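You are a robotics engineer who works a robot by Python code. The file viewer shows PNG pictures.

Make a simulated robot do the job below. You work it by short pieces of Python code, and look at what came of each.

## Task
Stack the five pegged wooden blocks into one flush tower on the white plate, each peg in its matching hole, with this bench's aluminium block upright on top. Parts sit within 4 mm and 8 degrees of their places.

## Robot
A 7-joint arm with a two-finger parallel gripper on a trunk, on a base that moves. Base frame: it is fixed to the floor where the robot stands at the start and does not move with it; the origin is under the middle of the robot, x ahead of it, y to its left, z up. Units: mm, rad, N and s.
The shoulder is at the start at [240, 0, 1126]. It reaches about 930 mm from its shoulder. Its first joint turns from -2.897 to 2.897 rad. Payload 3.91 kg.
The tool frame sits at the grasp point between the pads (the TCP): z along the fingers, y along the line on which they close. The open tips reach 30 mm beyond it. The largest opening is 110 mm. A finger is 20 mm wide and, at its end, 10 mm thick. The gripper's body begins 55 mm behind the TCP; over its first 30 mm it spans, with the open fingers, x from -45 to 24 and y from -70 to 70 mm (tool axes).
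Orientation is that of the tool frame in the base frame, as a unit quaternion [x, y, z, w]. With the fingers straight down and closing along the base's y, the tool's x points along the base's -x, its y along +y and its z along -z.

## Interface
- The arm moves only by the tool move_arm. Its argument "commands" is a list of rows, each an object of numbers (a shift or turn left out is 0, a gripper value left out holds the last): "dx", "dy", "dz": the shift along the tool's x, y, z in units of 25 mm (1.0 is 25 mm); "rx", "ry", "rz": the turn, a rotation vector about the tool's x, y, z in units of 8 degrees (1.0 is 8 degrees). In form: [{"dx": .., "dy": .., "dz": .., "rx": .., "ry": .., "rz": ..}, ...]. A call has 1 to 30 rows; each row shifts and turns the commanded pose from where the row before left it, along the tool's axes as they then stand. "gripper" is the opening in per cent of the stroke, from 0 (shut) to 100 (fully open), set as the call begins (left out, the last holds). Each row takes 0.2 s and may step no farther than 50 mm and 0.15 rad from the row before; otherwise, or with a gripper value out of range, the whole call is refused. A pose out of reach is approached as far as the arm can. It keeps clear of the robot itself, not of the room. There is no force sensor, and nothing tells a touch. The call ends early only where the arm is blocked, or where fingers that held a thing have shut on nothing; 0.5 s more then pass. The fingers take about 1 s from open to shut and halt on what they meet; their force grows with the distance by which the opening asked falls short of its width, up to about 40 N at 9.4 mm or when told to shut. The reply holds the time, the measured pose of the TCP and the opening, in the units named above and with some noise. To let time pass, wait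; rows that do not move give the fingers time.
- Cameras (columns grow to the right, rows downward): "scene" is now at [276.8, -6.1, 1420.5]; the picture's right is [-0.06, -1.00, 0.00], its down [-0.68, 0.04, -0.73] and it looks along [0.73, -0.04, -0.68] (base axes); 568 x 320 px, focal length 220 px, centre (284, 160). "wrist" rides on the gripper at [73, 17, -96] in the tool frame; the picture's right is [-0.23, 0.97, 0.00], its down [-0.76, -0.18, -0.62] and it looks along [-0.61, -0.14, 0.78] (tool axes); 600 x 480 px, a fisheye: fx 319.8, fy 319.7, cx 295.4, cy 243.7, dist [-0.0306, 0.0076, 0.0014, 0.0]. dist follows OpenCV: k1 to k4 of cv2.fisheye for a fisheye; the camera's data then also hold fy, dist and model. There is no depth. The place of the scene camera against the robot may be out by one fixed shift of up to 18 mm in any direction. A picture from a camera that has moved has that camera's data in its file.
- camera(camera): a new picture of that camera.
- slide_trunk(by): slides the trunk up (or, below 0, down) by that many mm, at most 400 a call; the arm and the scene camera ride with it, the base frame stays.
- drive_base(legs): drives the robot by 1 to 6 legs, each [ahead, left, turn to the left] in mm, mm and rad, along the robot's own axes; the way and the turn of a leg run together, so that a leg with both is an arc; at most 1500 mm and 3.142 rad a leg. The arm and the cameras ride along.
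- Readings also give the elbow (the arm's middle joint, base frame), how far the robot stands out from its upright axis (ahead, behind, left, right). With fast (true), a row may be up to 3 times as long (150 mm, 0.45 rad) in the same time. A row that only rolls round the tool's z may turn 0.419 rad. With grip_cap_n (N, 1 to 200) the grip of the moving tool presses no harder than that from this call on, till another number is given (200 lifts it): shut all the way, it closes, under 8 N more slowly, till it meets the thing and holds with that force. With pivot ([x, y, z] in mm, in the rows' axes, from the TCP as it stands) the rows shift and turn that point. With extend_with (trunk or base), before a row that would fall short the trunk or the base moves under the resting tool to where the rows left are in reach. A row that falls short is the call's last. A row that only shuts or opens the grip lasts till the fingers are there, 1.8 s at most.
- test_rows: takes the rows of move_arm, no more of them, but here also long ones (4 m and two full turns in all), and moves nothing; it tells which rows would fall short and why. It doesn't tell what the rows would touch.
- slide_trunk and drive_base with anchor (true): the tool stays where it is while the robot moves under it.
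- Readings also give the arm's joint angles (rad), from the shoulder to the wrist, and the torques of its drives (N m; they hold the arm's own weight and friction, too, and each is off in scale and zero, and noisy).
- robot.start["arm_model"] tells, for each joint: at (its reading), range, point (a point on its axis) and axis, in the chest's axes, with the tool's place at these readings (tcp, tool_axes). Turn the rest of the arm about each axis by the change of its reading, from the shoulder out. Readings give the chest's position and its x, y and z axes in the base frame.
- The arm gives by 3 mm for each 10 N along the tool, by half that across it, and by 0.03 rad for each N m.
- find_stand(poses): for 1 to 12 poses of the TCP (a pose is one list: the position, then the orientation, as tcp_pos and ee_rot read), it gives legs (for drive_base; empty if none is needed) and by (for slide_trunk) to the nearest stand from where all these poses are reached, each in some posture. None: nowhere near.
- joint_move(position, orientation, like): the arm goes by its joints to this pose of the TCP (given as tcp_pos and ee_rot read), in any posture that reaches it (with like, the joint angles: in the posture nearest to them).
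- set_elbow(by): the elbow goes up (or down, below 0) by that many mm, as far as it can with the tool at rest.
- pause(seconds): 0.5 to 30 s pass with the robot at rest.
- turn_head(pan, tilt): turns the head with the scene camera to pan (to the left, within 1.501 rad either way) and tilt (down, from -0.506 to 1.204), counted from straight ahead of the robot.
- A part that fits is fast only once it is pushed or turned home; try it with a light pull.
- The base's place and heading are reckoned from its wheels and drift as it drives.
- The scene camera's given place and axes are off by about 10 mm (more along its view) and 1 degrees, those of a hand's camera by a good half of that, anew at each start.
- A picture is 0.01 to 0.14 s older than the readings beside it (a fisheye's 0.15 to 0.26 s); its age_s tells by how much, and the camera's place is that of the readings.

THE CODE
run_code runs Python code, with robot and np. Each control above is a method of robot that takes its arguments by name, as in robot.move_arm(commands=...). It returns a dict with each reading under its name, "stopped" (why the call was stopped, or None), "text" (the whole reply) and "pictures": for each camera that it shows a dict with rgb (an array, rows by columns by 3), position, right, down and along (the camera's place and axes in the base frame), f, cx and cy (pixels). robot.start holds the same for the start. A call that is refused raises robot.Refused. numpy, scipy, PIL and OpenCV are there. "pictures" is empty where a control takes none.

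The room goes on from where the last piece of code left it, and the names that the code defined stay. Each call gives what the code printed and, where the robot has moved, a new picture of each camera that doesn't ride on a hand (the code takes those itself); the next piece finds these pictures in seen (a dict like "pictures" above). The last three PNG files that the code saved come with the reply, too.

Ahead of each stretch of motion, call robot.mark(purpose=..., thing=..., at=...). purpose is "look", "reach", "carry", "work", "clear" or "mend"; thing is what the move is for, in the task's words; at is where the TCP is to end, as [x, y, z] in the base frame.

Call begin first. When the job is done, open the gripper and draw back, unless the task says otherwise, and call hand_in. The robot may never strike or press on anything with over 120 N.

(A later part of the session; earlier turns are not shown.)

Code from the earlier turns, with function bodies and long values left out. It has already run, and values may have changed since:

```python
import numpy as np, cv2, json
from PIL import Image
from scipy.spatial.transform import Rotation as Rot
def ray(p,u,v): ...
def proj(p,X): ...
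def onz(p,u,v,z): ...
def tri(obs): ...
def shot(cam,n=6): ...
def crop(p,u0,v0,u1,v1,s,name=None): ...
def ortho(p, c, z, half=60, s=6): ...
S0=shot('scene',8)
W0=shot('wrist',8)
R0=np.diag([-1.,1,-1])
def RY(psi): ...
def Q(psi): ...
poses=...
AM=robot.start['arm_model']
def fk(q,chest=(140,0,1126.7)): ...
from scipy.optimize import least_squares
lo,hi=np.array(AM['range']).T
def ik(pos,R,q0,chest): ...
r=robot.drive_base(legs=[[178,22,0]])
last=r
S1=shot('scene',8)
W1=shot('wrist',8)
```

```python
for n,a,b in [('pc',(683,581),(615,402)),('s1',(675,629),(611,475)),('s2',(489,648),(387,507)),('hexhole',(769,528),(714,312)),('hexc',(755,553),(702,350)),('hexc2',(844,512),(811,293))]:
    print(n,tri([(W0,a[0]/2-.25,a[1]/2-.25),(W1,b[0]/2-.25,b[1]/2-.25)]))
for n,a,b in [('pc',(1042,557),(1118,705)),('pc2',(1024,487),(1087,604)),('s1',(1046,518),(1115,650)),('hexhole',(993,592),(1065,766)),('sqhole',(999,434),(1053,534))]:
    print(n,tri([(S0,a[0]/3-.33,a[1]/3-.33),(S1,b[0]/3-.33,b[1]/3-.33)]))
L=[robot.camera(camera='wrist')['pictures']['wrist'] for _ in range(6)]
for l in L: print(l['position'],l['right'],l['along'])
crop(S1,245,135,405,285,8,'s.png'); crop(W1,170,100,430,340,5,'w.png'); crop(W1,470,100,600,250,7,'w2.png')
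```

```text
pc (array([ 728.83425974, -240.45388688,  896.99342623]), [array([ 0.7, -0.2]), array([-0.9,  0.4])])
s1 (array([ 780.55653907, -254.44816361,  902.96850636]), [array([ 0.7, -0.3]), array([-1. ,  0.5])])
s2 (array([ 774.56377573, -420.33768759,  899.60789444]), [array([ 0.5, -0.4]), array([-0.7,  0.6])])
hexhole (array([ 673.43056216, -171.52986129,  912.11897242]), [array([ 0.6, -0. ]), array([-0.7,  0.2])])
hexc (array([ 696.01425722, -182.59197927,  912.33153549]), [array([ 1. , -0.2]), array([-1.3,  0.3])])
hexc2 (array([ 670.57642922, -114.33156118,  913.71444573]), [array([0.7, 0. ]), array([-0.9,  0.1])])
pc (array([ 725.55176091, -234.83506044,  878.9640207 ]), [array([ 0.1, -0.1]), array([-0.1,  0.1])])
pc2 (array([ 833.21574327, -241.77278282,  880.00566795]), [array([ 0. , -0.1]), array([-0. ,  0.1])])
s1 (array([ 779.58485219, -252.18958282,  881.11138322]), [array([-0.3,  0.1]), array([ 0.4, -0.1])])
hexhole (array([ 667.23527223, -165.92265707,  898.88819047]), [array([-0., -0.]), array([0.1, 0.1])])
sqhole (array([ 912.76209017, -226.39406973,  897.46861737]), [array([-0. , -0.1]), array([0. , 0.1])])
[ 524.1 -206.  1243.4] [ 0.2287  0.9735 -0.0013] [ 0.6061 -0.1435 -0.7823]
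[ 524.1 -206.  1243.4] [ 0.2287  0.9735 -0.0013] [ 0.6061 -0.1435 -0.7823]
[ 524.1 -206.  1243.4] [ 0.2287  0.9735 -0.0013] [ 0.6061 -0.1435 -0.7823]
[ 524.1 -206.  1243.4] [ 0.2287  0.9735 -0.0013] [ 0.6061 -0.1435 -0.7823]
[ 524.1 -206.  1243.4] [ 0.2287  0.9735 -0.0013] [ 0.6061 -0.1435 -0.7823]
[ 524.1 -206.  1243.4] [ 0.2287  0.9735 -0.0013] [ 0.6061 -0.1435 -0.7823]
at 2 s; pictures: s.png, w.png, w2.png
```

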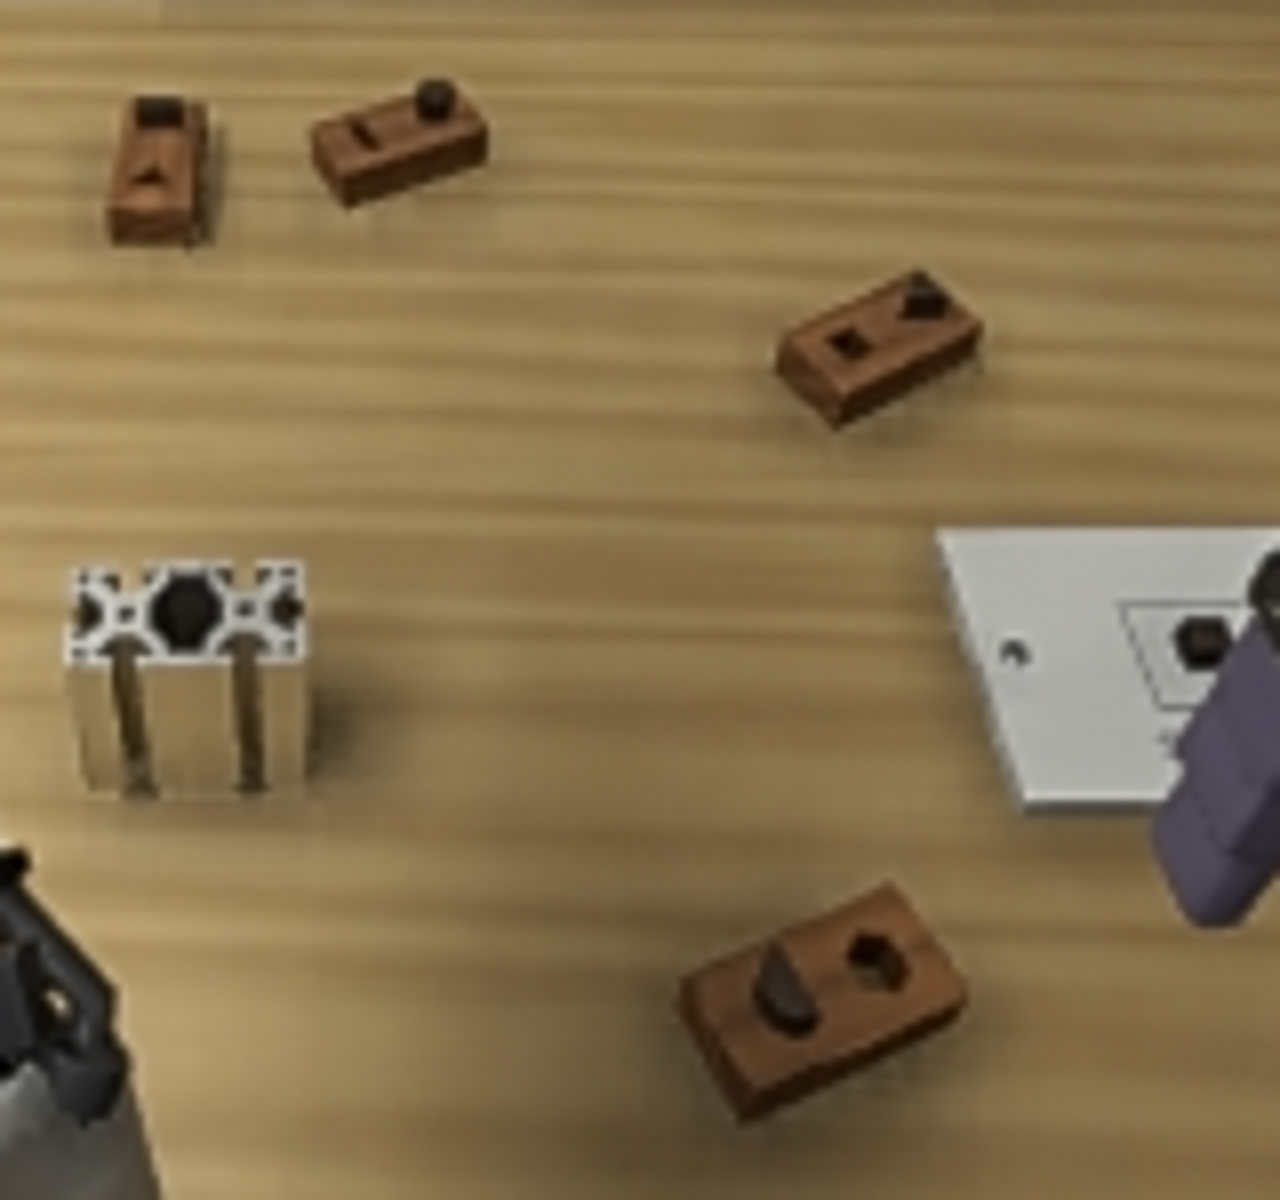

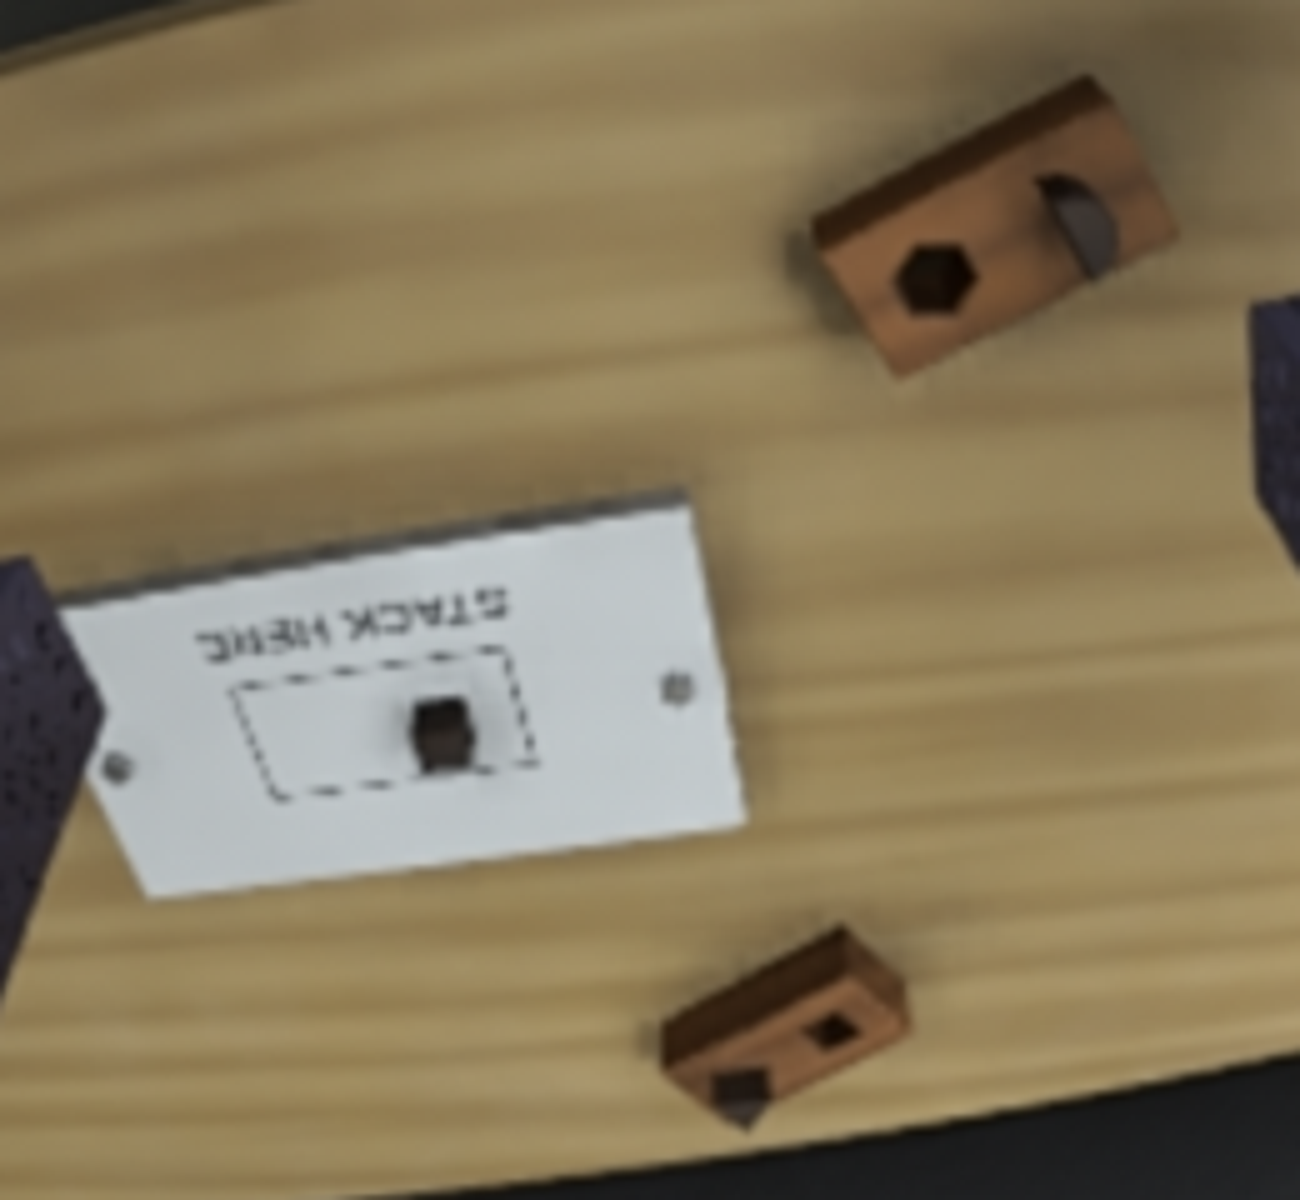

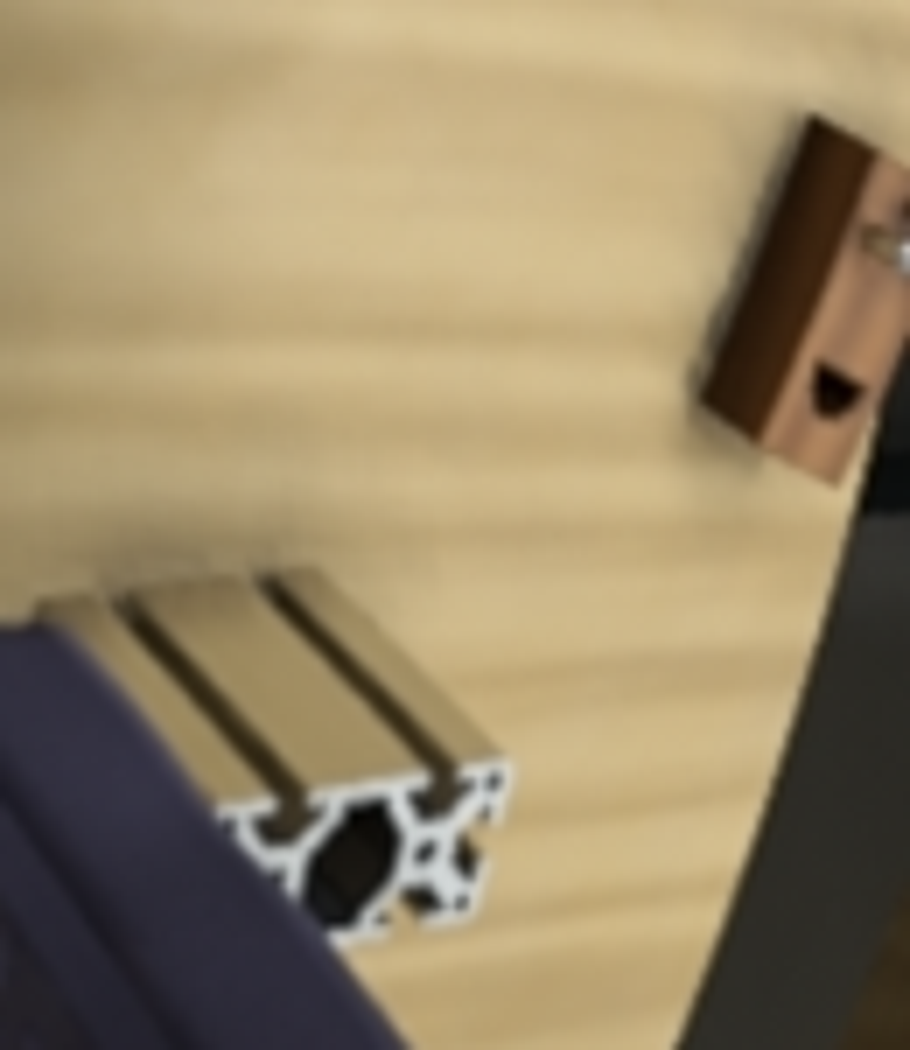

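```python
def cpx(u0,v0,s): return lambda x,y:(u0+(x+.5)/s-.5,v0+(y+.5)/s-.5)
c=cpx(245,135,8)
for n,pts in {'sq':[(780,343),(925,277),(983,323),(838,397)],'tri':[(124,100),(198,100),(187,207),(108,210)],'slot':[(311,126),(457,88),(488,128),(342,174)],'hex':[(678,988),(889,884),(968,990),(752,1099)]}.items():
    X=np.array([onz(S1,*c(*p),898) for p in pts]); print(n,X.mean(0).round(1),[(round(np.linalg.norm(X[i]-X[i-1]),1),round(np.degrees(np.arctan2(*(X[i]-X[i-1])[1::-1])),1)) for i in range(4)])
c=cpx(170,100,5)
for n,pts in {'sq':[(664,1070),(856,968),(912,1030),(722,1122)],'hex':[(821,252),(1112,102),(1181,236),(899,380)]}.items():
    X=np.array([onz(W1,*c(*p),908) for p in pts]); print(n,X.mean(0).round(1),[(round(np.linalg.norm(X[i]-X[i-1]),1),round(np.degrees(np.arctan2(*(X[i]-X[i-1])[1::-1])),1)) for i in range(4)])
def camR(p): 
    M=np.array([p['right'],p['down'],p['along']]).T; return Rot.from_matrix(M).as_matrix()
for p,r in [(W0,robot.start),(W1,last)]:
    Rt=Rot.from_quat(r['ee_rot']).as_matrix(); print(Rt.T@(p['position']-np.array(r['tcp_pos'])),(Rt.T@camR(p)).round(4).T.tolist())
def yaw_of(R): 
    M=R@R0.T; return np.degrees(np.arctan2(M[1,0]-M[0,1],M[0,0]+M[1,1]))
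def plan(p0,Ra,pts,dpsi,Rb,vmax=40,blend=40,turn=(0,1),wmax=0.135,ease=True,vend=None):
    """rounded polyline p0->pts; yaw changes by dpsi between the fractions 'turn' of the way; ends at Rb"""
    W=[np.array(p0,float)]+[np.array(p,float) for p in pts]; C=[W[0]]
    for i in range(1,len(W)-1):
        a,b,c=W[i-1],W[i],W[i+1]; la,lc=np.linalg.norm(a-b),np.linalg.norm(c-b)
        A=b+(a-b)/la*min(blend,la*.5); B=b+(c-b)/lc*min(blend*1.5,lc*.5)
        C+= [(1-t)**2*A+2*t*(1-t)*b+t*t*B for t in np.linspace(0,1,30)]
    C.append(W[-1]); C=np.array(C); s=np.r_[0,np.cumsum(np.linalg.norm(np.diff(C,axis=0),axis=1)+1e-9)]
    u=np.linspace(0,1,2001); Pp=np.stack([np.interp(u*s[-1],s,C[:,k]) for k in range(3)],1)
    g=np.clip((u-turn[0])/(turn[1]-turn[0]),0,1); g=0.5*g+0.5*(3*g*g-2*g**3)
    res=Rot.from_matrix(Rb@(Rot.from_euler('z',dpsi,degrees=True).as_matrix()@Ra).T).as_rotvec()
    ang=abs(np.radians(dpsi))+np.linalg.norm(res)
    dt=np.maximum(s[-1]/2000/vmax,np.diff(g)*ang/wmax); T=np.r_[0,np.cumsum(dt)]
    n=1
    while True:
        w=np.ones(n)
        if ease and n>=3:
            w[0]=.5; w[-1]=.35
            if n>=5: w[-2]=.7; w[1]=.85
        if w.sum()>=T[-1]: break
        n+=1
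    tk=np.cumsum(w)/w.sum()*T[-1]; uk=np.interp(tk,T,u)
    rows=[];p=np.array(p0,float);R=Ra
    for x in uk:
        pn=np.array([np.interp(x,u,Pp[:,k]) for k in range(3)]); gg=np.interp(x,u,g)
        Rn=Rot.from_rotvec(res*gg).as_matrix()@Rot.from_euler('z',dpsi*gg,degrees=True).as_matrix()@Ra
        d=R.T@(pn-p)/25; rv=np.degrees(Rot.from_matrix(R.T@Rn).as_rotvec())/8
        rows.append({k:round(float(v),5) for k,v in zip(('dx','dy','dz','rx','ry','rz'),np.r_[d,rv])}); p,R=pn,Rn
    return rows
def meas(r): return np.array(r['tcp_pos']),Rot.from_quat(r['ee_rot']).as_matrix()
p0,Ra=meas(last)
rows=plan(p0,Ra,[[880,-228,1060],[918,-240,990]],33-yaw_of(Ra),RY(33))
print(len(rows),robot.test_rows(commands=rows)['text'])
```

```text
sq [ 917.8 -241.4  898. ] [(np.float64(33.1), np.float64(27.7)), (np.float64(77.1), np.float64(-64.6)), (np.float64(31.1), np.float64(-150.5)), (np.float64(78.0), np.float64(116.9))]
tri [1046.1   52.5  898. ] [(np.float64(74.5), np.float64(-4.2)), (np.float64(34.4), np.float64(-93.4)), (np.float64(72.6), np.float64(175.6)), (np.float64(34.2), np.float64(89.8))]
slot [1056.   -59.3  898. ] [(np.float64(35.5), np.float64(19.5)), (np.float64(73.6), np.float64(-71.6)), (np.float64(31.3), np.float64(-160.0)), (np.float64(73.9), np.float64(111.7))]
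hex [ 661.7 -147.   898. ] [(np.float64(35.0), np.float64(24.2)), (np.float64(76.6), np.float64(-68.9)), (np.float64(35.9), np.float64(-157.7)), (np.float64(75.5), np.float64(110.4))]
sq [ 930.4 -248.8  908. ] [(np.float64(35.7), np.float64(-158.1)), (np.float64(77.2), np.float64(116.9)), (np.float64(37.6), np.float64(22.1)), (np.float64(77.2), np.float64(-64.6))]
hex [ 668.7 -153.2  908. ] [(np.float64(37.9), np.float64(-160.8)), (np.float64(74.7), np.float64(109.0)), (np.float64(37.6), np.float64(20.7)), (np.float64(75.7), np.float64(-70.7))]
[ 72.8  15.8 -97.3] [[-0.2277, 0.9737, 0.0003], [-0.7618, -0.1779, -0.623], [-0.6065, -0.1421, 0.7823]]
[ 72.86621734  16.40866757 -96.9       ] [[-0.2248, 0.9744, 0.0013], [-0.7625, -0.1751, -0.6228], [-0.6067, -0.141, 0.7823]]
11 every row is in reach
at 2 s; pictures: scene
```

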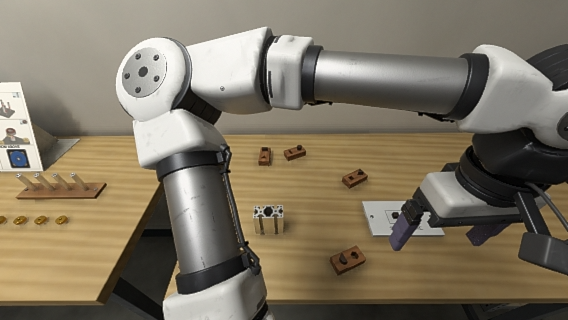

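```python
LOG=[]; CMD={'p':p0.copy(),'R':Ra.copy()}
def go(pts,psi=None,Rb=None,gripper=None,dpsi=None,test=False,extra=None,**kw):
    global last
    p0,Ra=CMD['p'],CMD['R']
    if Rb is None: Rb=Ra if psi is None else RY(psi)
    d=(yaw_of(Rb)-yaw_of(Ra)+180)%360-180
    if dpsi is not None: d+=360*round((dpsi-d)/360)
    rows=plan(p0,Ra,pts,d,Rb,**kw)
    t=robot.test_rows(commands=rows)['text']
    if test or 'every row is in reach' not in t: print(len(rows),'rows;',t); return None
    a=dict(commands=rows); 
    if gripper is not None: a['gripper']=gripper
    if extra: a.update(extra)
    r=robot.move_arm(**a); last=r
    CMD['p']=np.array(pts[-1],float);CMD['R']=Rb
    p,R=meas(r); LOG.append((CMD['p'].copy(),Rb.copy(),{k:v for k,v in r.items() if k!='pictures'}))
    print(len(rows),'rows; stopped',r['stopped'],'tcp',p,'err',(p-CMD['p']).round(1),'rot err deg',np.degrees(Rot.from_matrix(R@Rb.T).as_rotvec()).round(2),'w',r['width'],'\n q',r['joint angles'],'tq',r['joint torques'],'elbow',r['elbow'],'chest',r['chest position'],list(r['pictures']))
    return r
V={}
def look(name,n=6):
    p=shot('wrist',n); p['cmd']=(CMD['p'].copy(),CMD['R'].copy()); p['meas']=meas(last); p['rd']={k:v for k,v in last.items() if k!='pictures'}; V[name]=p
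    for tag,(t,R) in (('cmd',p['cmd']),('meas',p['meas'])):
        print(tag,'cam in tool',(R.T@(p['position']-t)).round(2),np.degrees(Rot.from_matrix(R.T@camR(p)@RC0.T).as_rotvec()).round(2))
    crop(p,0,0,600,480,2,'w.png'); return p
RC0=R0.T@camR(W0)
W1['cmd']=(p0.copy(),Ra.copy());W1['meas']=meas(last);W1['rd']=last;V['w1']=W1
robot.mark(purpose='reach',thing='wooden block with the square hole',at=[923,-245,990])
go([[890,-242,1055],[923,-245,990]],psi=26)
look('sq_pre')
```

```text
12 rows; stopped None tcp [ 924.7 -246.1  989.8] err [ 1.7 -1.1 -0.2] rot err deg [0.11 0.03 0.13] w 109.6 
 q [-0.262, 1.744, 1.585, 1.471, 1.396, 1.576, 1.473] tq [-0.31, 20.31, -13.08, -0.97, 0.08, -0.09, -0.07] elbow [764.3, 78.6, 1187.7] chest [313.7, 21.8, 1125.8] []
cmd cam in tool [ 72.03  15.66 -95.4 ] [-0.12 -0.1  -0.13]
meas cam in tool [ 72.99  17.74 -95.6 ] [-0.01 -0.08 -0.  ]
at 5 s; pictures: scene, w.png
```

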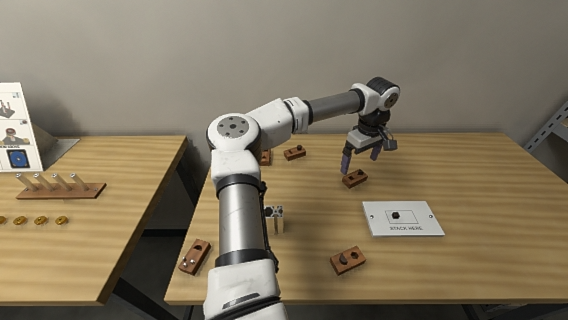

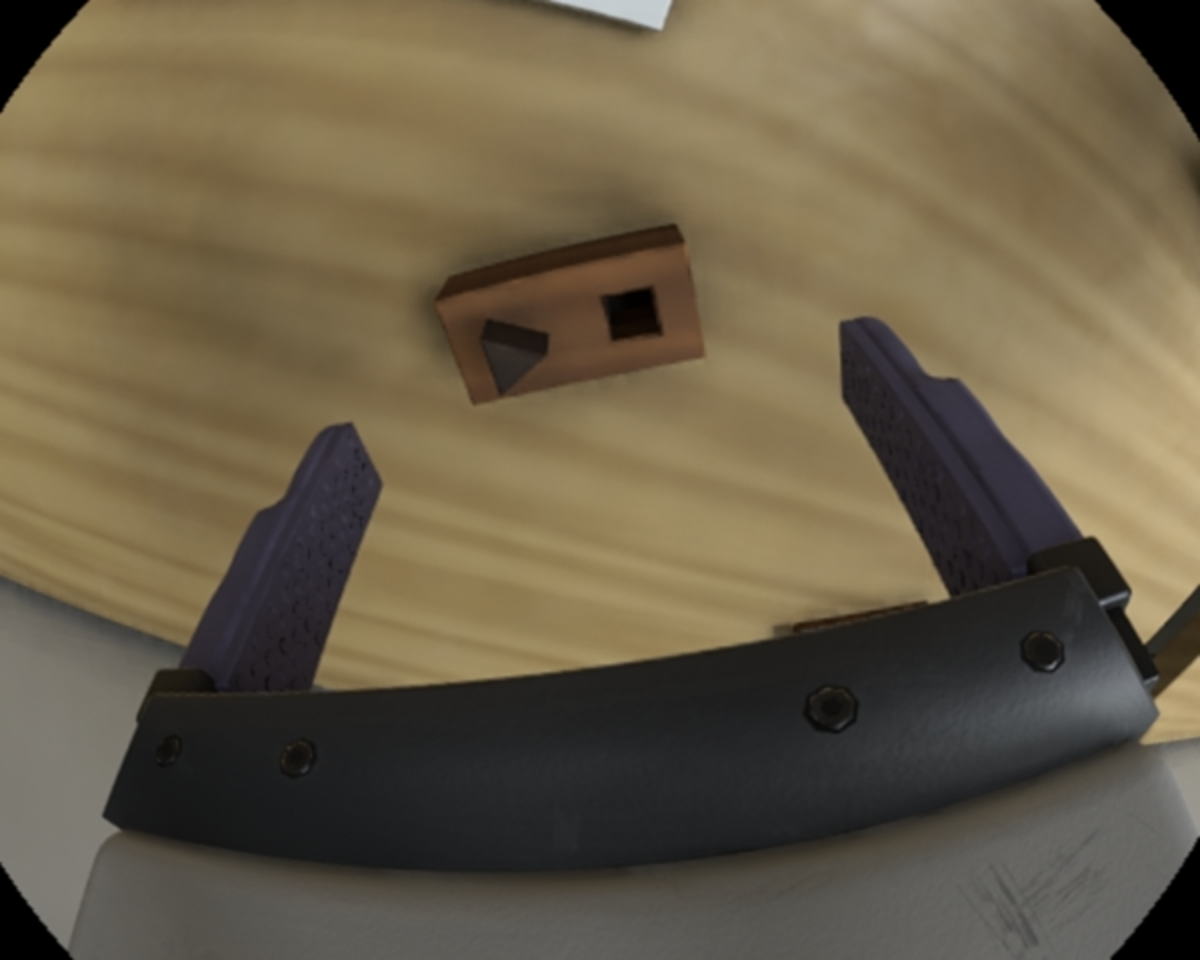

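```python
TC0=np.array([72.9,16.8,-96.3])
def toolcam(p=None):
    q=dict(p or W1); q['position']=TC0; q['right'],q['down'],q['along']=RC0.T; return q
tc=toolcam()
for u,v in [(351,423),(382,485),(840,323),(842,397)]: print(onz(tc,u/2-.25,v/2-.25,30).round(1))
W2=V['sq_pre']; c=cpx(170,100,5)
for a,b in [((664,1070),(437,302)),((856,968),(685,242)),((912,1030),(705,356)),((833,1031),(632,314)),((747,822),(661,29))]:
    print(tri([(W1,*c(*a)),(W2,b[0]/2-.25,b[1]/2-.25)]))
S2=shot('scene',8)
crop(W2,200,95,370,220,8,'w.png')
a=np.hstack([np.array(crop(W2,80,195,200,355,6)),np.array(crop(W2,410,150,530,310,6))]); Image.fromarray(a).save('f.png')
a=np.hstack([np.array(crop(S2,165,225,225,285,10)),np.array(crop(S2,360,190,450,250,10))]); Image.fromarray(a).save('s.png')
```

```text
[  8.3 -59.1  30. ]
[-11.6 -59.3  30. ]
[ 8.3 59.  30. ]
[-11.5  59.   30. ]
(array([ 929.46387316, -290.63523583,  909.19648628]), [array([-0.5,  0.1]), array([1.3, 0.3])])
(array([ 896.72458466, -222.66169185,  906.61302359]), [array([-1. , -0.2]), array([2.2, 1.4])])
(array([ 930.01817526, -207.38202505,  908.46273834]), [array([-0.2, -0. ]), array([0.4, 0.3])])
(array([ 921.15596936, -233.04364998,  910.44980075]), [array([-0.5, -0.1]), array([1.1, 0.7])])
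(array([ 836.69564061, -245.22570512,  897.53126817]), [array([-0.5,  0. ]), array([1.2, 0.5])])
at 5 s; pictures: w.png, f.png, s.png
```

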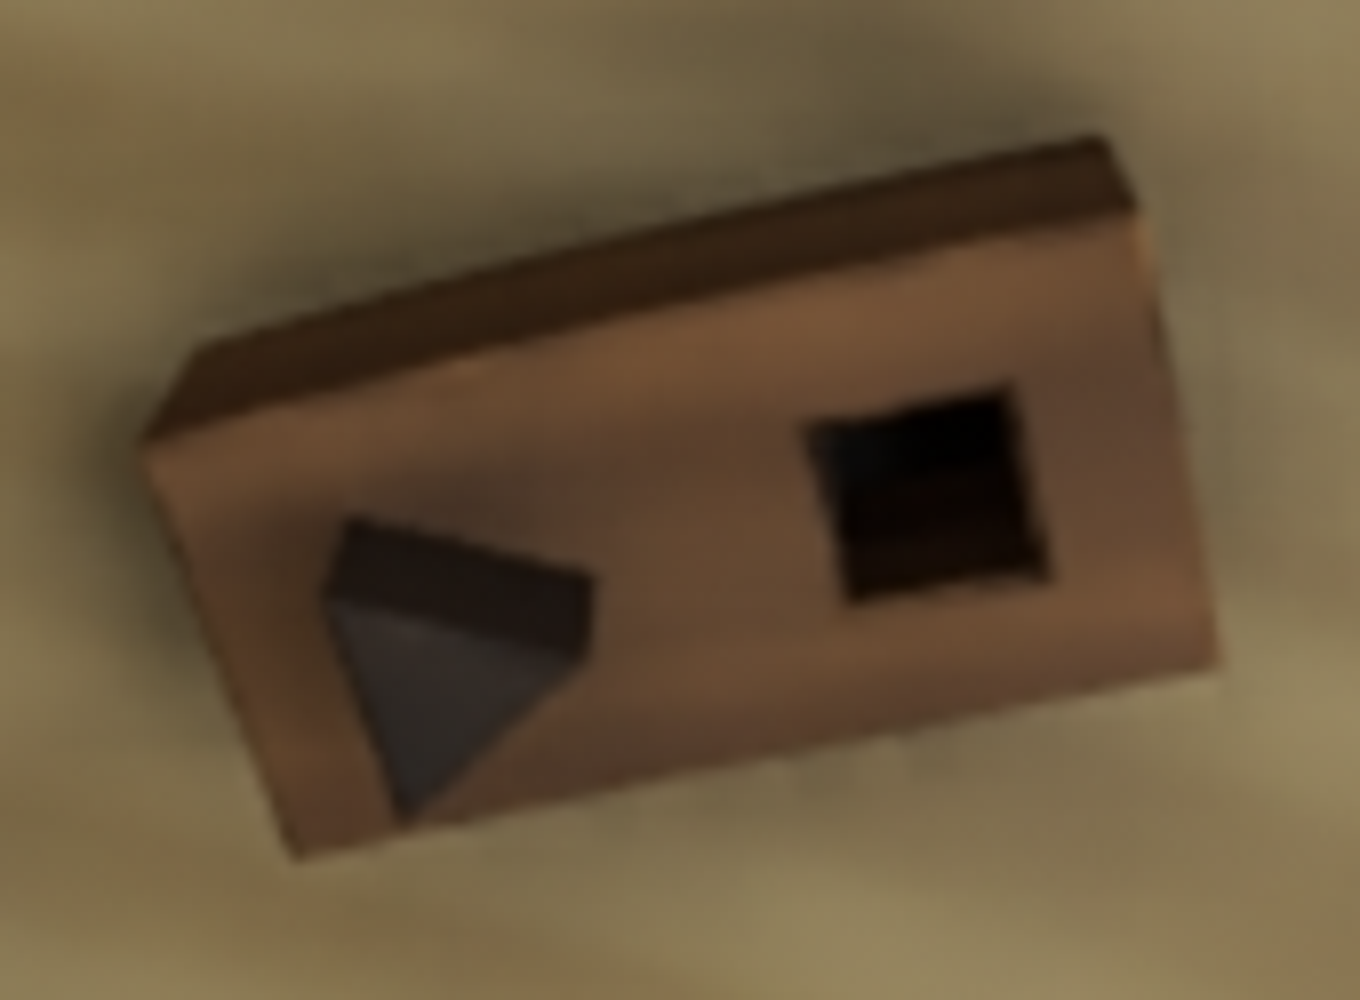

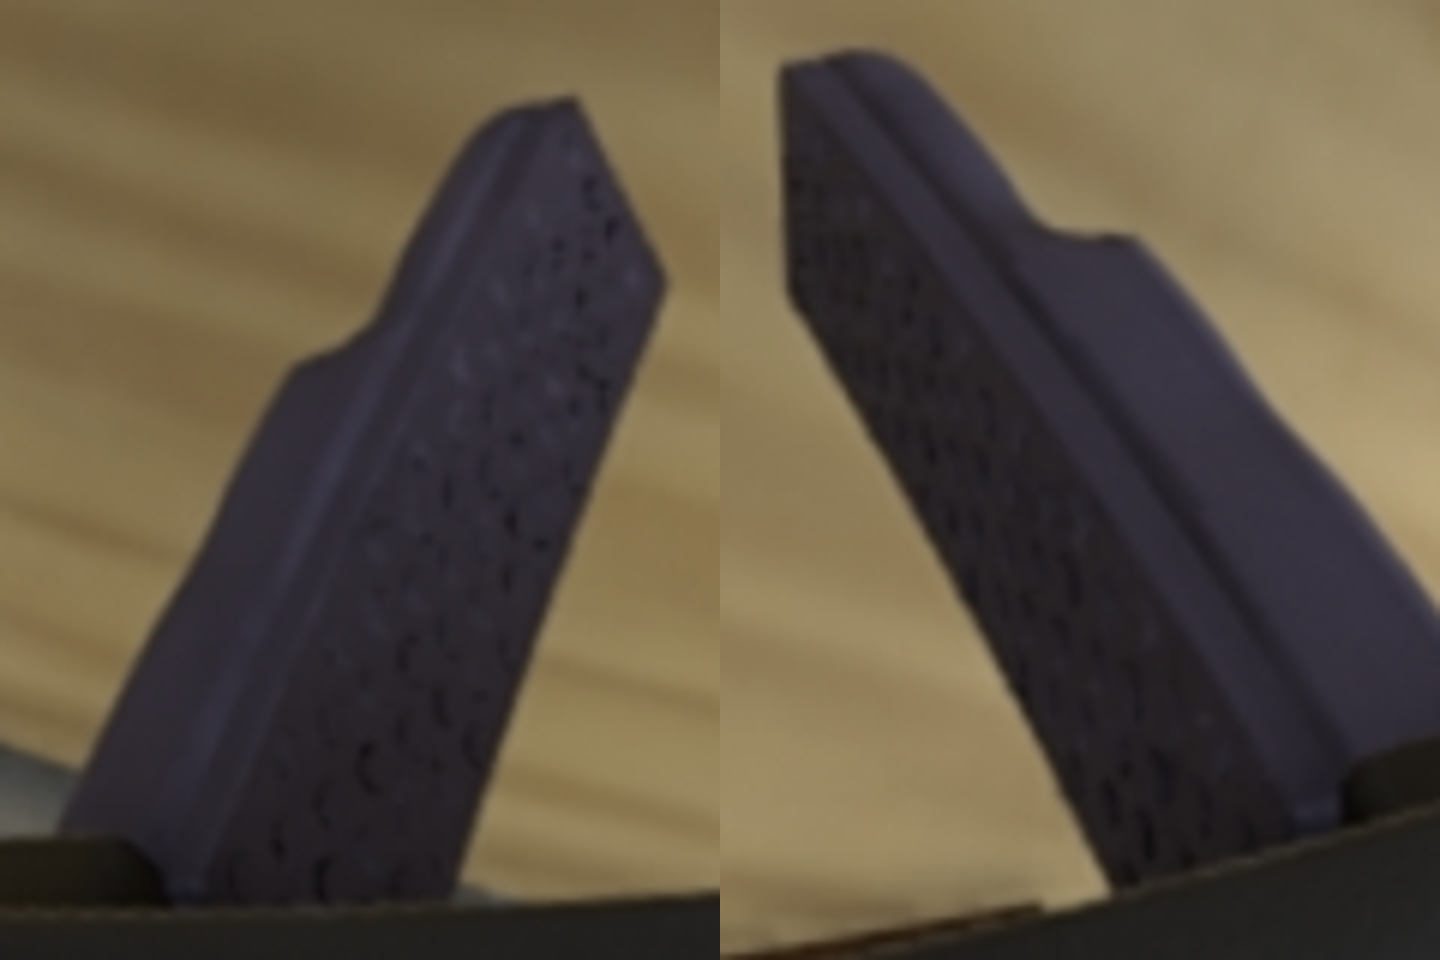

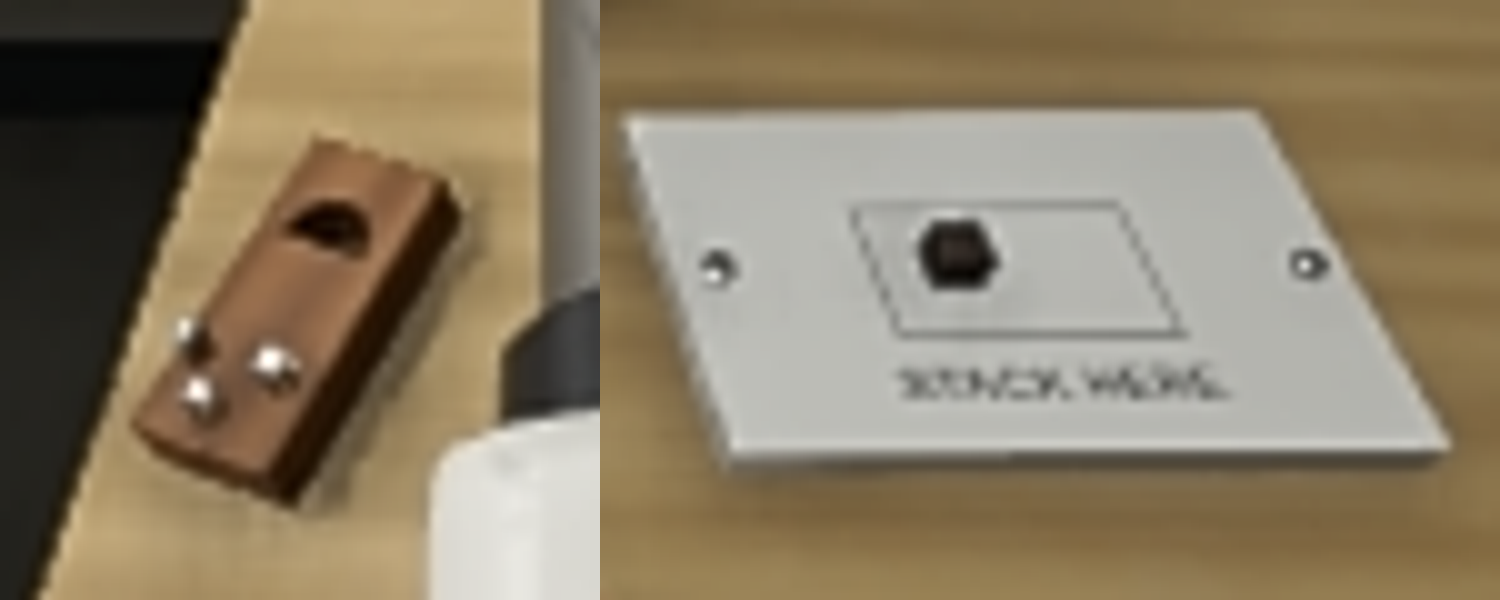

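```python
from scipy.ndimage import map_coordinates, gaussian_filter1d
PAR={}; PRI={}
def addp(n,v,s): PAR[n]=np.atleast_1d(np.array(v,float)); PRI[n]=(PAR[n].copy(),np.ones(len(PAR[n]))*np.array(s,float))
def rv(d): return cv2.Rodrigues(np.radians(np.asarray(d,float)))[0]
def Rz(a): return rv([0,0,a])
addp('ct',TC0,[6,6,8]); PAR['ct']=np.array([69.2,15.6,-87.3]); addp('cr',[0,0,0],0.7)
addp('dim',[36,76,19],5); addp('zt',880,30); addp('pad',[9.2,30],[1,0.7]); addp('fs',1,0.002)
addp('sq',[926,-249,26],30); addp('hex',[670,-153,20],30)
addp('plate',[782,-340,-3],30); addp('pdim',[110,190,8],10)
def addview(n):
    p=V[n]; Rt=camR(p)@RC0.T; p['Rt']=Rt; p['tt']=p['position']-Rt@TC0; addp('v_'+n,np.zeros(6),[.3,.3,.3,.05,.05,.05])
def tool(n,P):
    p=V[n];d=P['v_'+n]; return rv(d[3:])@p['Rt'],p['tt']+d[:3]
def cam(n,P=None):
    P=P or PAR; R,t=tool(n,P); Rc=R@rv(P['cr'])@RC0; p=V[n]
    return dict(rgb=p['rgb'],model='fisheye',f=p['f']*P['fs'][0],fy=p['fy']*P['fs'][0],cx=p['cx'],cy=p['cy'],dist=p['dist'],position=t+R@P['ct'],right=Rc[:,0],down=Rc[:,1],along=Rc[:,2])
# a body: function (P,view)->(R,t,lo,hi)
def bbox(d): return np.array([-d[0]/2,-d[1]/2,-d[2]]),np.array([d[0]/2,d[1]/2,0])
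def ontable(n,dim='dim'): return lambda P,v:(Rz(P[n][2]),np.r_[P[n][:2],P['zt'][0]+P[dim][2]],*bbox(P[dim]))
def ontower(n,k): return lambda P,v:(Rz(P[n][2]),np.r_[P[n][:2],P['zt'][0]+P['pdim'][2]+k*P['dim'][2]],*bbox(P['dim']))
def inhand(n,dim='dim'):
    def f(P,v):
        R,t=tool(v,P); h=P[n]; return R@R0@rv([h[3],h[4],0])@Rz(h[5]),t+R@h[:3],*bbox(P[dim])
    return f
def sub(body,lo,hi): return lambda P,v:(*body(P,v)[:2],np.array(lo,float),np.array(hi,float))
def pegocc(body): return sub(body,[-14,-29,0],[14,-7,16])
def finger(s,w): return lambda P,v:(*tool(v,P),np.array([-11,min(s*w/2,s*(w/2+13)),-60]),np.array([11,max(s*w/2,s*(w/2+13)),30.5]))
def fingerb(s,w): return lambda P,v:(*tool(v,P),np.array([-11,min(s*w/2,s*(w/2+21)),-60]),np.array([11,max(s*w/2,s*(w/2+21)),8]))
def palm(P,v): return (*tool(v,P),np.array([-45,-75,-80.]),np.array([26,75,-52.]))
def hand(w): return [finger(1,w),finger(-1,w),fingerb(1,w),fingerb(-1,w),palm]
def hit(o,X,box,m=0.):
    R,t,l,h=box; a=R.T@(o-t); d=(X-o)@R; d=np.where(abs(d)<1e-9,1e-9,d)
    t1=(l-m-a)/d;t2=(h+m-a)/d; tn=np.minimum(t1,t2).max(1);tf=np.maximum(t1,t2).min(1)
    return (tn<tf)&(tf>0)&(tn<1-1e-4)
def boxedge(body,a,b):
    a=np.array(a);b=np.array(b)
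    def f(P,v,C=None):
        if C is None: B=body(P,v)
        else:
            if (id(body),v) not in C: C[(id(body),v)]=body(P,v)
            B=C[(id(body),v)]
        R,t,l,h=B; return t+R@np.where(a,h,l),t+R@np.where(b,h,l)
    return f
def boxedges(body,v,minpx=4):
    R,t,l,h=body(PAR,v); c=cam(v); o=R.T@(c['position']-t); out={}
    for ax in range(3):
        i,j=[k for k in range(3) if k!=ax]
        for si in(0,1):
            for sj in(0,1):
                vi=o[i]>h[i] if si else o[i]<l[i]; vj=o[j]>h[j] if sj else o[j]<l[j]
                if not(vi or vj): continue
                a=[0,0,0];a[i]=si;a[j]=sj;b=list(a);b[ax]=1
                A,B=boxedge(body,a,b)(PAR,v); ua,ub,um=proj(c,A),proj(c,B),proj(c,(A+B)/2); tg=(ub-ua)/np.linalg.norm(ub-ua); ok=True
                for vis,k in((vi,j),(vj,i)):
                    if vis:
                        a2=list(a);b2=list(b);a2[k]=1-a[k];b2[k]=1-b[k]; A2,B2=boxedge(body,a2,b2)(PAR,v)
                        n=np.cross(A-c['position'],B-c['position']);n/=np.linalg.norm(n); dd=(A2+B2)/2-c['position']
                        if abs(n@dd)/np.linalg.norm(dd)*320<minpx: ok=False
                if ok: out[''.join('*' if k==ax else '-+'[a[k]] for k in range(3))]=boxedge(body,a,b)
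    return out
def detect(v,ef,occ=(),rng=4,step=3,end=3,tr=(0,1),ming=2.5,margin=1.5,sign=0):
    c=cam(v);A,B=ef(PAR,v); Lp=np.linalg.norm(proj(c,A)-proj(c,B))
    if Lp<2*end+2: return np.zeros((0,2))
    ts=np.linspace(end/Lp,1-end/Lp,max(2,int(Lp/step))); ts=ts[(ts>=tr[0])&(ts<=tr[1])]; X=A+ts[:,None]*(B-A)
    u=proj(c,X); tg=proj(c,X+(B-A)*1e-3)-u; tg/=np.linalg.norm(tg,axis=1)[:,None]; nr=np.c_[-tg[:,1],tg[:,0]]
    ok=(u[:,0]>8)&(u[:,0]<592)&(u[:,1]>8)&(u[:,1]<472)&(np.hypot(u[:,0]-295,u[:,1]-243)<338)
    for o in occ:
        bx=o(PAR,v)
        for sh in [np.zeros(3)]+[s*margin*c[k] for s in(-1,1) for k in('right','down')]:
            ok&=~hit(c['position'],c['position']+(X+sh-c['position'])*0.975,bx)
    img=V[v].setdefault('f32',V[v]['rgb'].astype(np.float32)); s=np.arange(-rng-2,rng+2.01,.25); out=[]
    for p,t_,n in zip(u[ok],tg[ok],nr[ok]):
        G=(p+s[:,None,None]*n+np.array([-1,0,1])[None,:,None]*t_).astype(np.float32)
        pr=cv2.remap(img,G[...,0],G[...,1],cv2.INTER_LINEAR).mean(1)
        g=gaussian_filter1d(pr,2.8,axis=0,order=1)*4; Y=g@[.3,.59,.11]; m=np.sqrt(Y**2+.5*((g[:,0]-Y)**2+(g[:,2]-Y)**2))
        if sign: m=m*(Y*sign>0)
        k=8+np.argmax(m[8:-8])
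        if m[k]<ming or m[k]<m[k-1] or m[k]<m[k+1]: continue
        d=.5*(m[k-1]-m[k+1])/(m[k-1]-2*m[k]+m[k+1]-1e-9); out.append(p+n*(s[k]+d*.25))
    return np.array(out).reshape(-1,2)
def unfish(uv,p,fs):
    xd=(uv[:,0]-p['cx'])/p['f']/fs; yd=(uv[:,1]-p['cy'])/p['fy']/fs; td=np.hypot(xd,yd); t=td;k=p['dist']
    for _ in range(5): t2=t*t; t=td/(1+t2*(k[0]+t2*(k[1]+t2*k[2])))
    s=np.sin(t)/np.maximum(td,1e-9); return np.c_[xd*s,yd*s,np.cos(t)]
OBS={}
def see(v,name,body,occ=(),rng=4,skip=(),only=None,edges=None,**kw):
    for k in [k for k in OBS if k[:2]==(v,name)]: del OBS[k]
    for e,ef in (edges or boxedges(body,v)).items():
        if e in skip or (only and e not in only): continue
        uv=detect(v,ef,occ,rng,**kw)
        if len(uv)>=2: OBS[(v,name,e)]=dict(ef=ef,uv=uv,d0=unfish(uv,V[v],1.),d1=(unfish(uv,V[v],1.001)-unfish(uv,V[v],1.))*1000)
def eres(k,P,C):
    o=OBS[k];v=k[0]
    if v not in C: c=cam(v,P); C[v]=(c['position'],np.array([c['right'],c['down'],c['along']]))
    pos,M=C[v]; A,B=o['ef'](P,v,C); a=M@(A-pos);b=M@(B-pos); n=np.array([a[1]*b[2]-a[2]*b[1],a[2]*b[0]-a[0]*b[2],a[0]*b[1]-a[1]*b[0]]); n/=np.sqrt(n@n)
    return (o['d0']+o['d1']*(P['fs'][0]-1))@n*320
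def solve(free=None,keys=None,show=True):
    free=list(free or PAR); keys=list(keys or OBS); sl={};i=0
    for n in free: sl[n]=slice(i,i+len(PAR[n])); i+=len(PAR[n])
    wt={k:np.ones(len(OBS[k]['uv'])) for k in keys}
    def f(x):
        P=dict(PAR); P.update({n:x[sl[n]] for n in free}); C={}
        return np.concatenate([eres(k,P,C)*wt[k]/(.25*np.sqrt(1+len(wt[k])/4)) for k in keys]+[(P[n]-PRI[n][0])/PRI[n][1] for n in free])
    x=np.concatenate([PAR[n] for n in free])
    for it,sc in enumerate((4,2,1,.6,.5,.5)):
        r=f(x); J=np.stack([(f(x+1e-5*e)-r)/1e-5 for e in np.eye(len(x))],1); H=J.T@J; x=x-np.linalg.solve(H,J.T@r)
        for n in free: PAR[n]=x[sl[n]].copy()
        C={}
        for k in keys: wt[k]=1/np.sqrt(1+(eres(k,PAR,C)/sc)**2)
    sd=np.sqrt(np.diag(np.linalg.inv(H))); allr=np.concatenate([eres(k,PAR,C) for k in keys])
    if show:
        print('median |res| px',np.median(abs(allr)).round(3),'n',len(allr),'>1px',(abs(allr)>1).sum())
        for n in free:
            if (show is True and not n.startswith('v_')) or (show is not True and n in show): print(' ',n,PAR[n].round(4 if n=='fs' else 2),'+-',sd[sl[n]].round(2))
def overlay(v,box=None,s=4,name='o.png',extra=()):
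    c=cam(v); ks=[k for k in OBS if k[0]==v]
    if box is None:
        U=np.vstack([OBS[k]['uv'] for k in ks if k[1]!='pad']); box=np.r_[np.maximum(U.min(0)-25,0),np.minimum(U.max(0)+25,[600,480])].astype(int)
    u0,v0,u1,v1=[int(b) for b in box]; im=np.array(crop(c,u0,v0,u1,v1,s)); im=(255*(im/255.)**.7).astype(np.uint8); T=lambda u:((u-[u0,v0]+.5)*s-.5)
    for ef,col in [(OBS[k]['ef'],(0,255,0)) for k in ks]+[(e,(0,200,255)) for e in extra]:
        A,B=ef(PAR,v); cv2.polylines(im,[(T(proj(c,A+np.linspace(0,1,20)[:,None]*(B-A)))*16).astype(np.int32)],False,col,1,cv2.LINE_AA,4)
    for k in ks:
        for u in OBS[k]['uv']: cv2.circle(im,tuple(int(x) for x in T(u)*16),24,(255,0,0),-1,cv2.LINE_AA,4)
    Image.fromarray(im).save(name)
def padedges(w):
    E={}
    for s in(-1,1):
        def tip(P,v,C=None,s=s): R,t=tool(v,P);a,z=P['pad']; return t+R@[a,s*w/2,z],t+R@[-a,s*w/2,z]
        def far(P,v,C=None,s=s): R,t=tool(v,P);a,z=P['pad']; return t+R@[-a,s*w/2,z],t+R@[-a,s*w/2,-28]
        E['tip%d'%s]=tip;E['far%d'%s]=far
    return E
addview('w1');addview('sq_pre')
Bsq,Bhex,Bpl=ontable('sq'),ontable('hex'),ontable('plate','pdim')
c=cpx(200,95,8); X=np.array([onz(cam('sq_pre'),*c(*p),899) for p in [(142,445),(1140,208),(1222,664),(296,862)]]); print(X.round(1),X.mean(0)); PAR['sq'][:2]=X.mean(0)[:2]
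for rng in(6,3):
    see('sq_pre','pad',None,edges=padedges(109.6),rng=rng)
    see('sq_pre','sq',Bsq,[pegocc(Bsq)],rng); see('sq_pre','plate',Bpl,[],rng,only=('+*+','*++'))
    see('w1','sq',Bsq,[pegocc(Bsq)],min(rng,3)); see('w1','hex',Bhex,[pegocc(Bhex)],min(rng,3)); see('w1','plate',Bpl,hand(110),rng,edges={k:e for k,e in boxedges(Bpl,'w1',0).items() if k[2]=='+'})
    solve()
overlay('sq_pre',(120,0,500,350),4); overlay('w1',(170,100,430,340),5,'o2.png')
```

```text
[[ 933.5 -291.7  899. ]
 [ 899.7 -224.   899. ]
 [ 933.8 -207.   899. ]
 [ 968.  -275.1  899. ]] [ 933.74720637 -249.43234872  899.        ]
median |res| px 0.092 n 475 >1px 5
  ct [ 69.36  15.68 -87.91] +- [0.96 0.26 0.75]
  cr [-0.02  0.04 -0.  ] +- [0.08 0.1  0.09]
  dim [37.79 75.34 22.54] +- [0.19 0.32 0.29]
  zt [879.87] +- [1.21]
  pad [ 9.11 29.94] +- [0.95 0.7 ]
  fs [0.9996] +- [0.]
  sq [ 932.37 -249.77   26.35] +- [0.94 0.53 0.16]
  hex [ 670.82 -154.31   19.25] +- [0.93 0.44 0.3 ]
  plate [ 779.15 -336.42   -3.14] +- [1.92 1.   0.19]
  pdim [108.8  188.11  12.02] +- [0.82 1.53 2.32]
median |res| px 0.091 n 484 >1px 8
  ct [ 69.36  15.68 -87.93] +- [0.96 0.26 0.75]
  cr [-0.02  0.06 -0.  ] +- [0.08 0.1  0.09]
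  dim [37.83 75.37 22.55] +- [0.19 0.31 0.29]
  zt [879.72] +- [1.19]
  pad [ 9.09 29.94] +- [0.95 0.7 ]
  fs [0.9996] +- [0.]
  sq [ 932.4  -249.77   26.34] +- [0.94 0.54 0.16]
  hex [ 670.81 -154.32   19.23] +- [0.93 0.44 0.3 ]
  plate [ 782.   -337.93   -3.15] +- [6.11 3.15 0.19]
  pdim [110.1  190.28   8.1 ] +- [2.63 4.54 8.24]
at 5 s; pictures: o.png, o2.png
```

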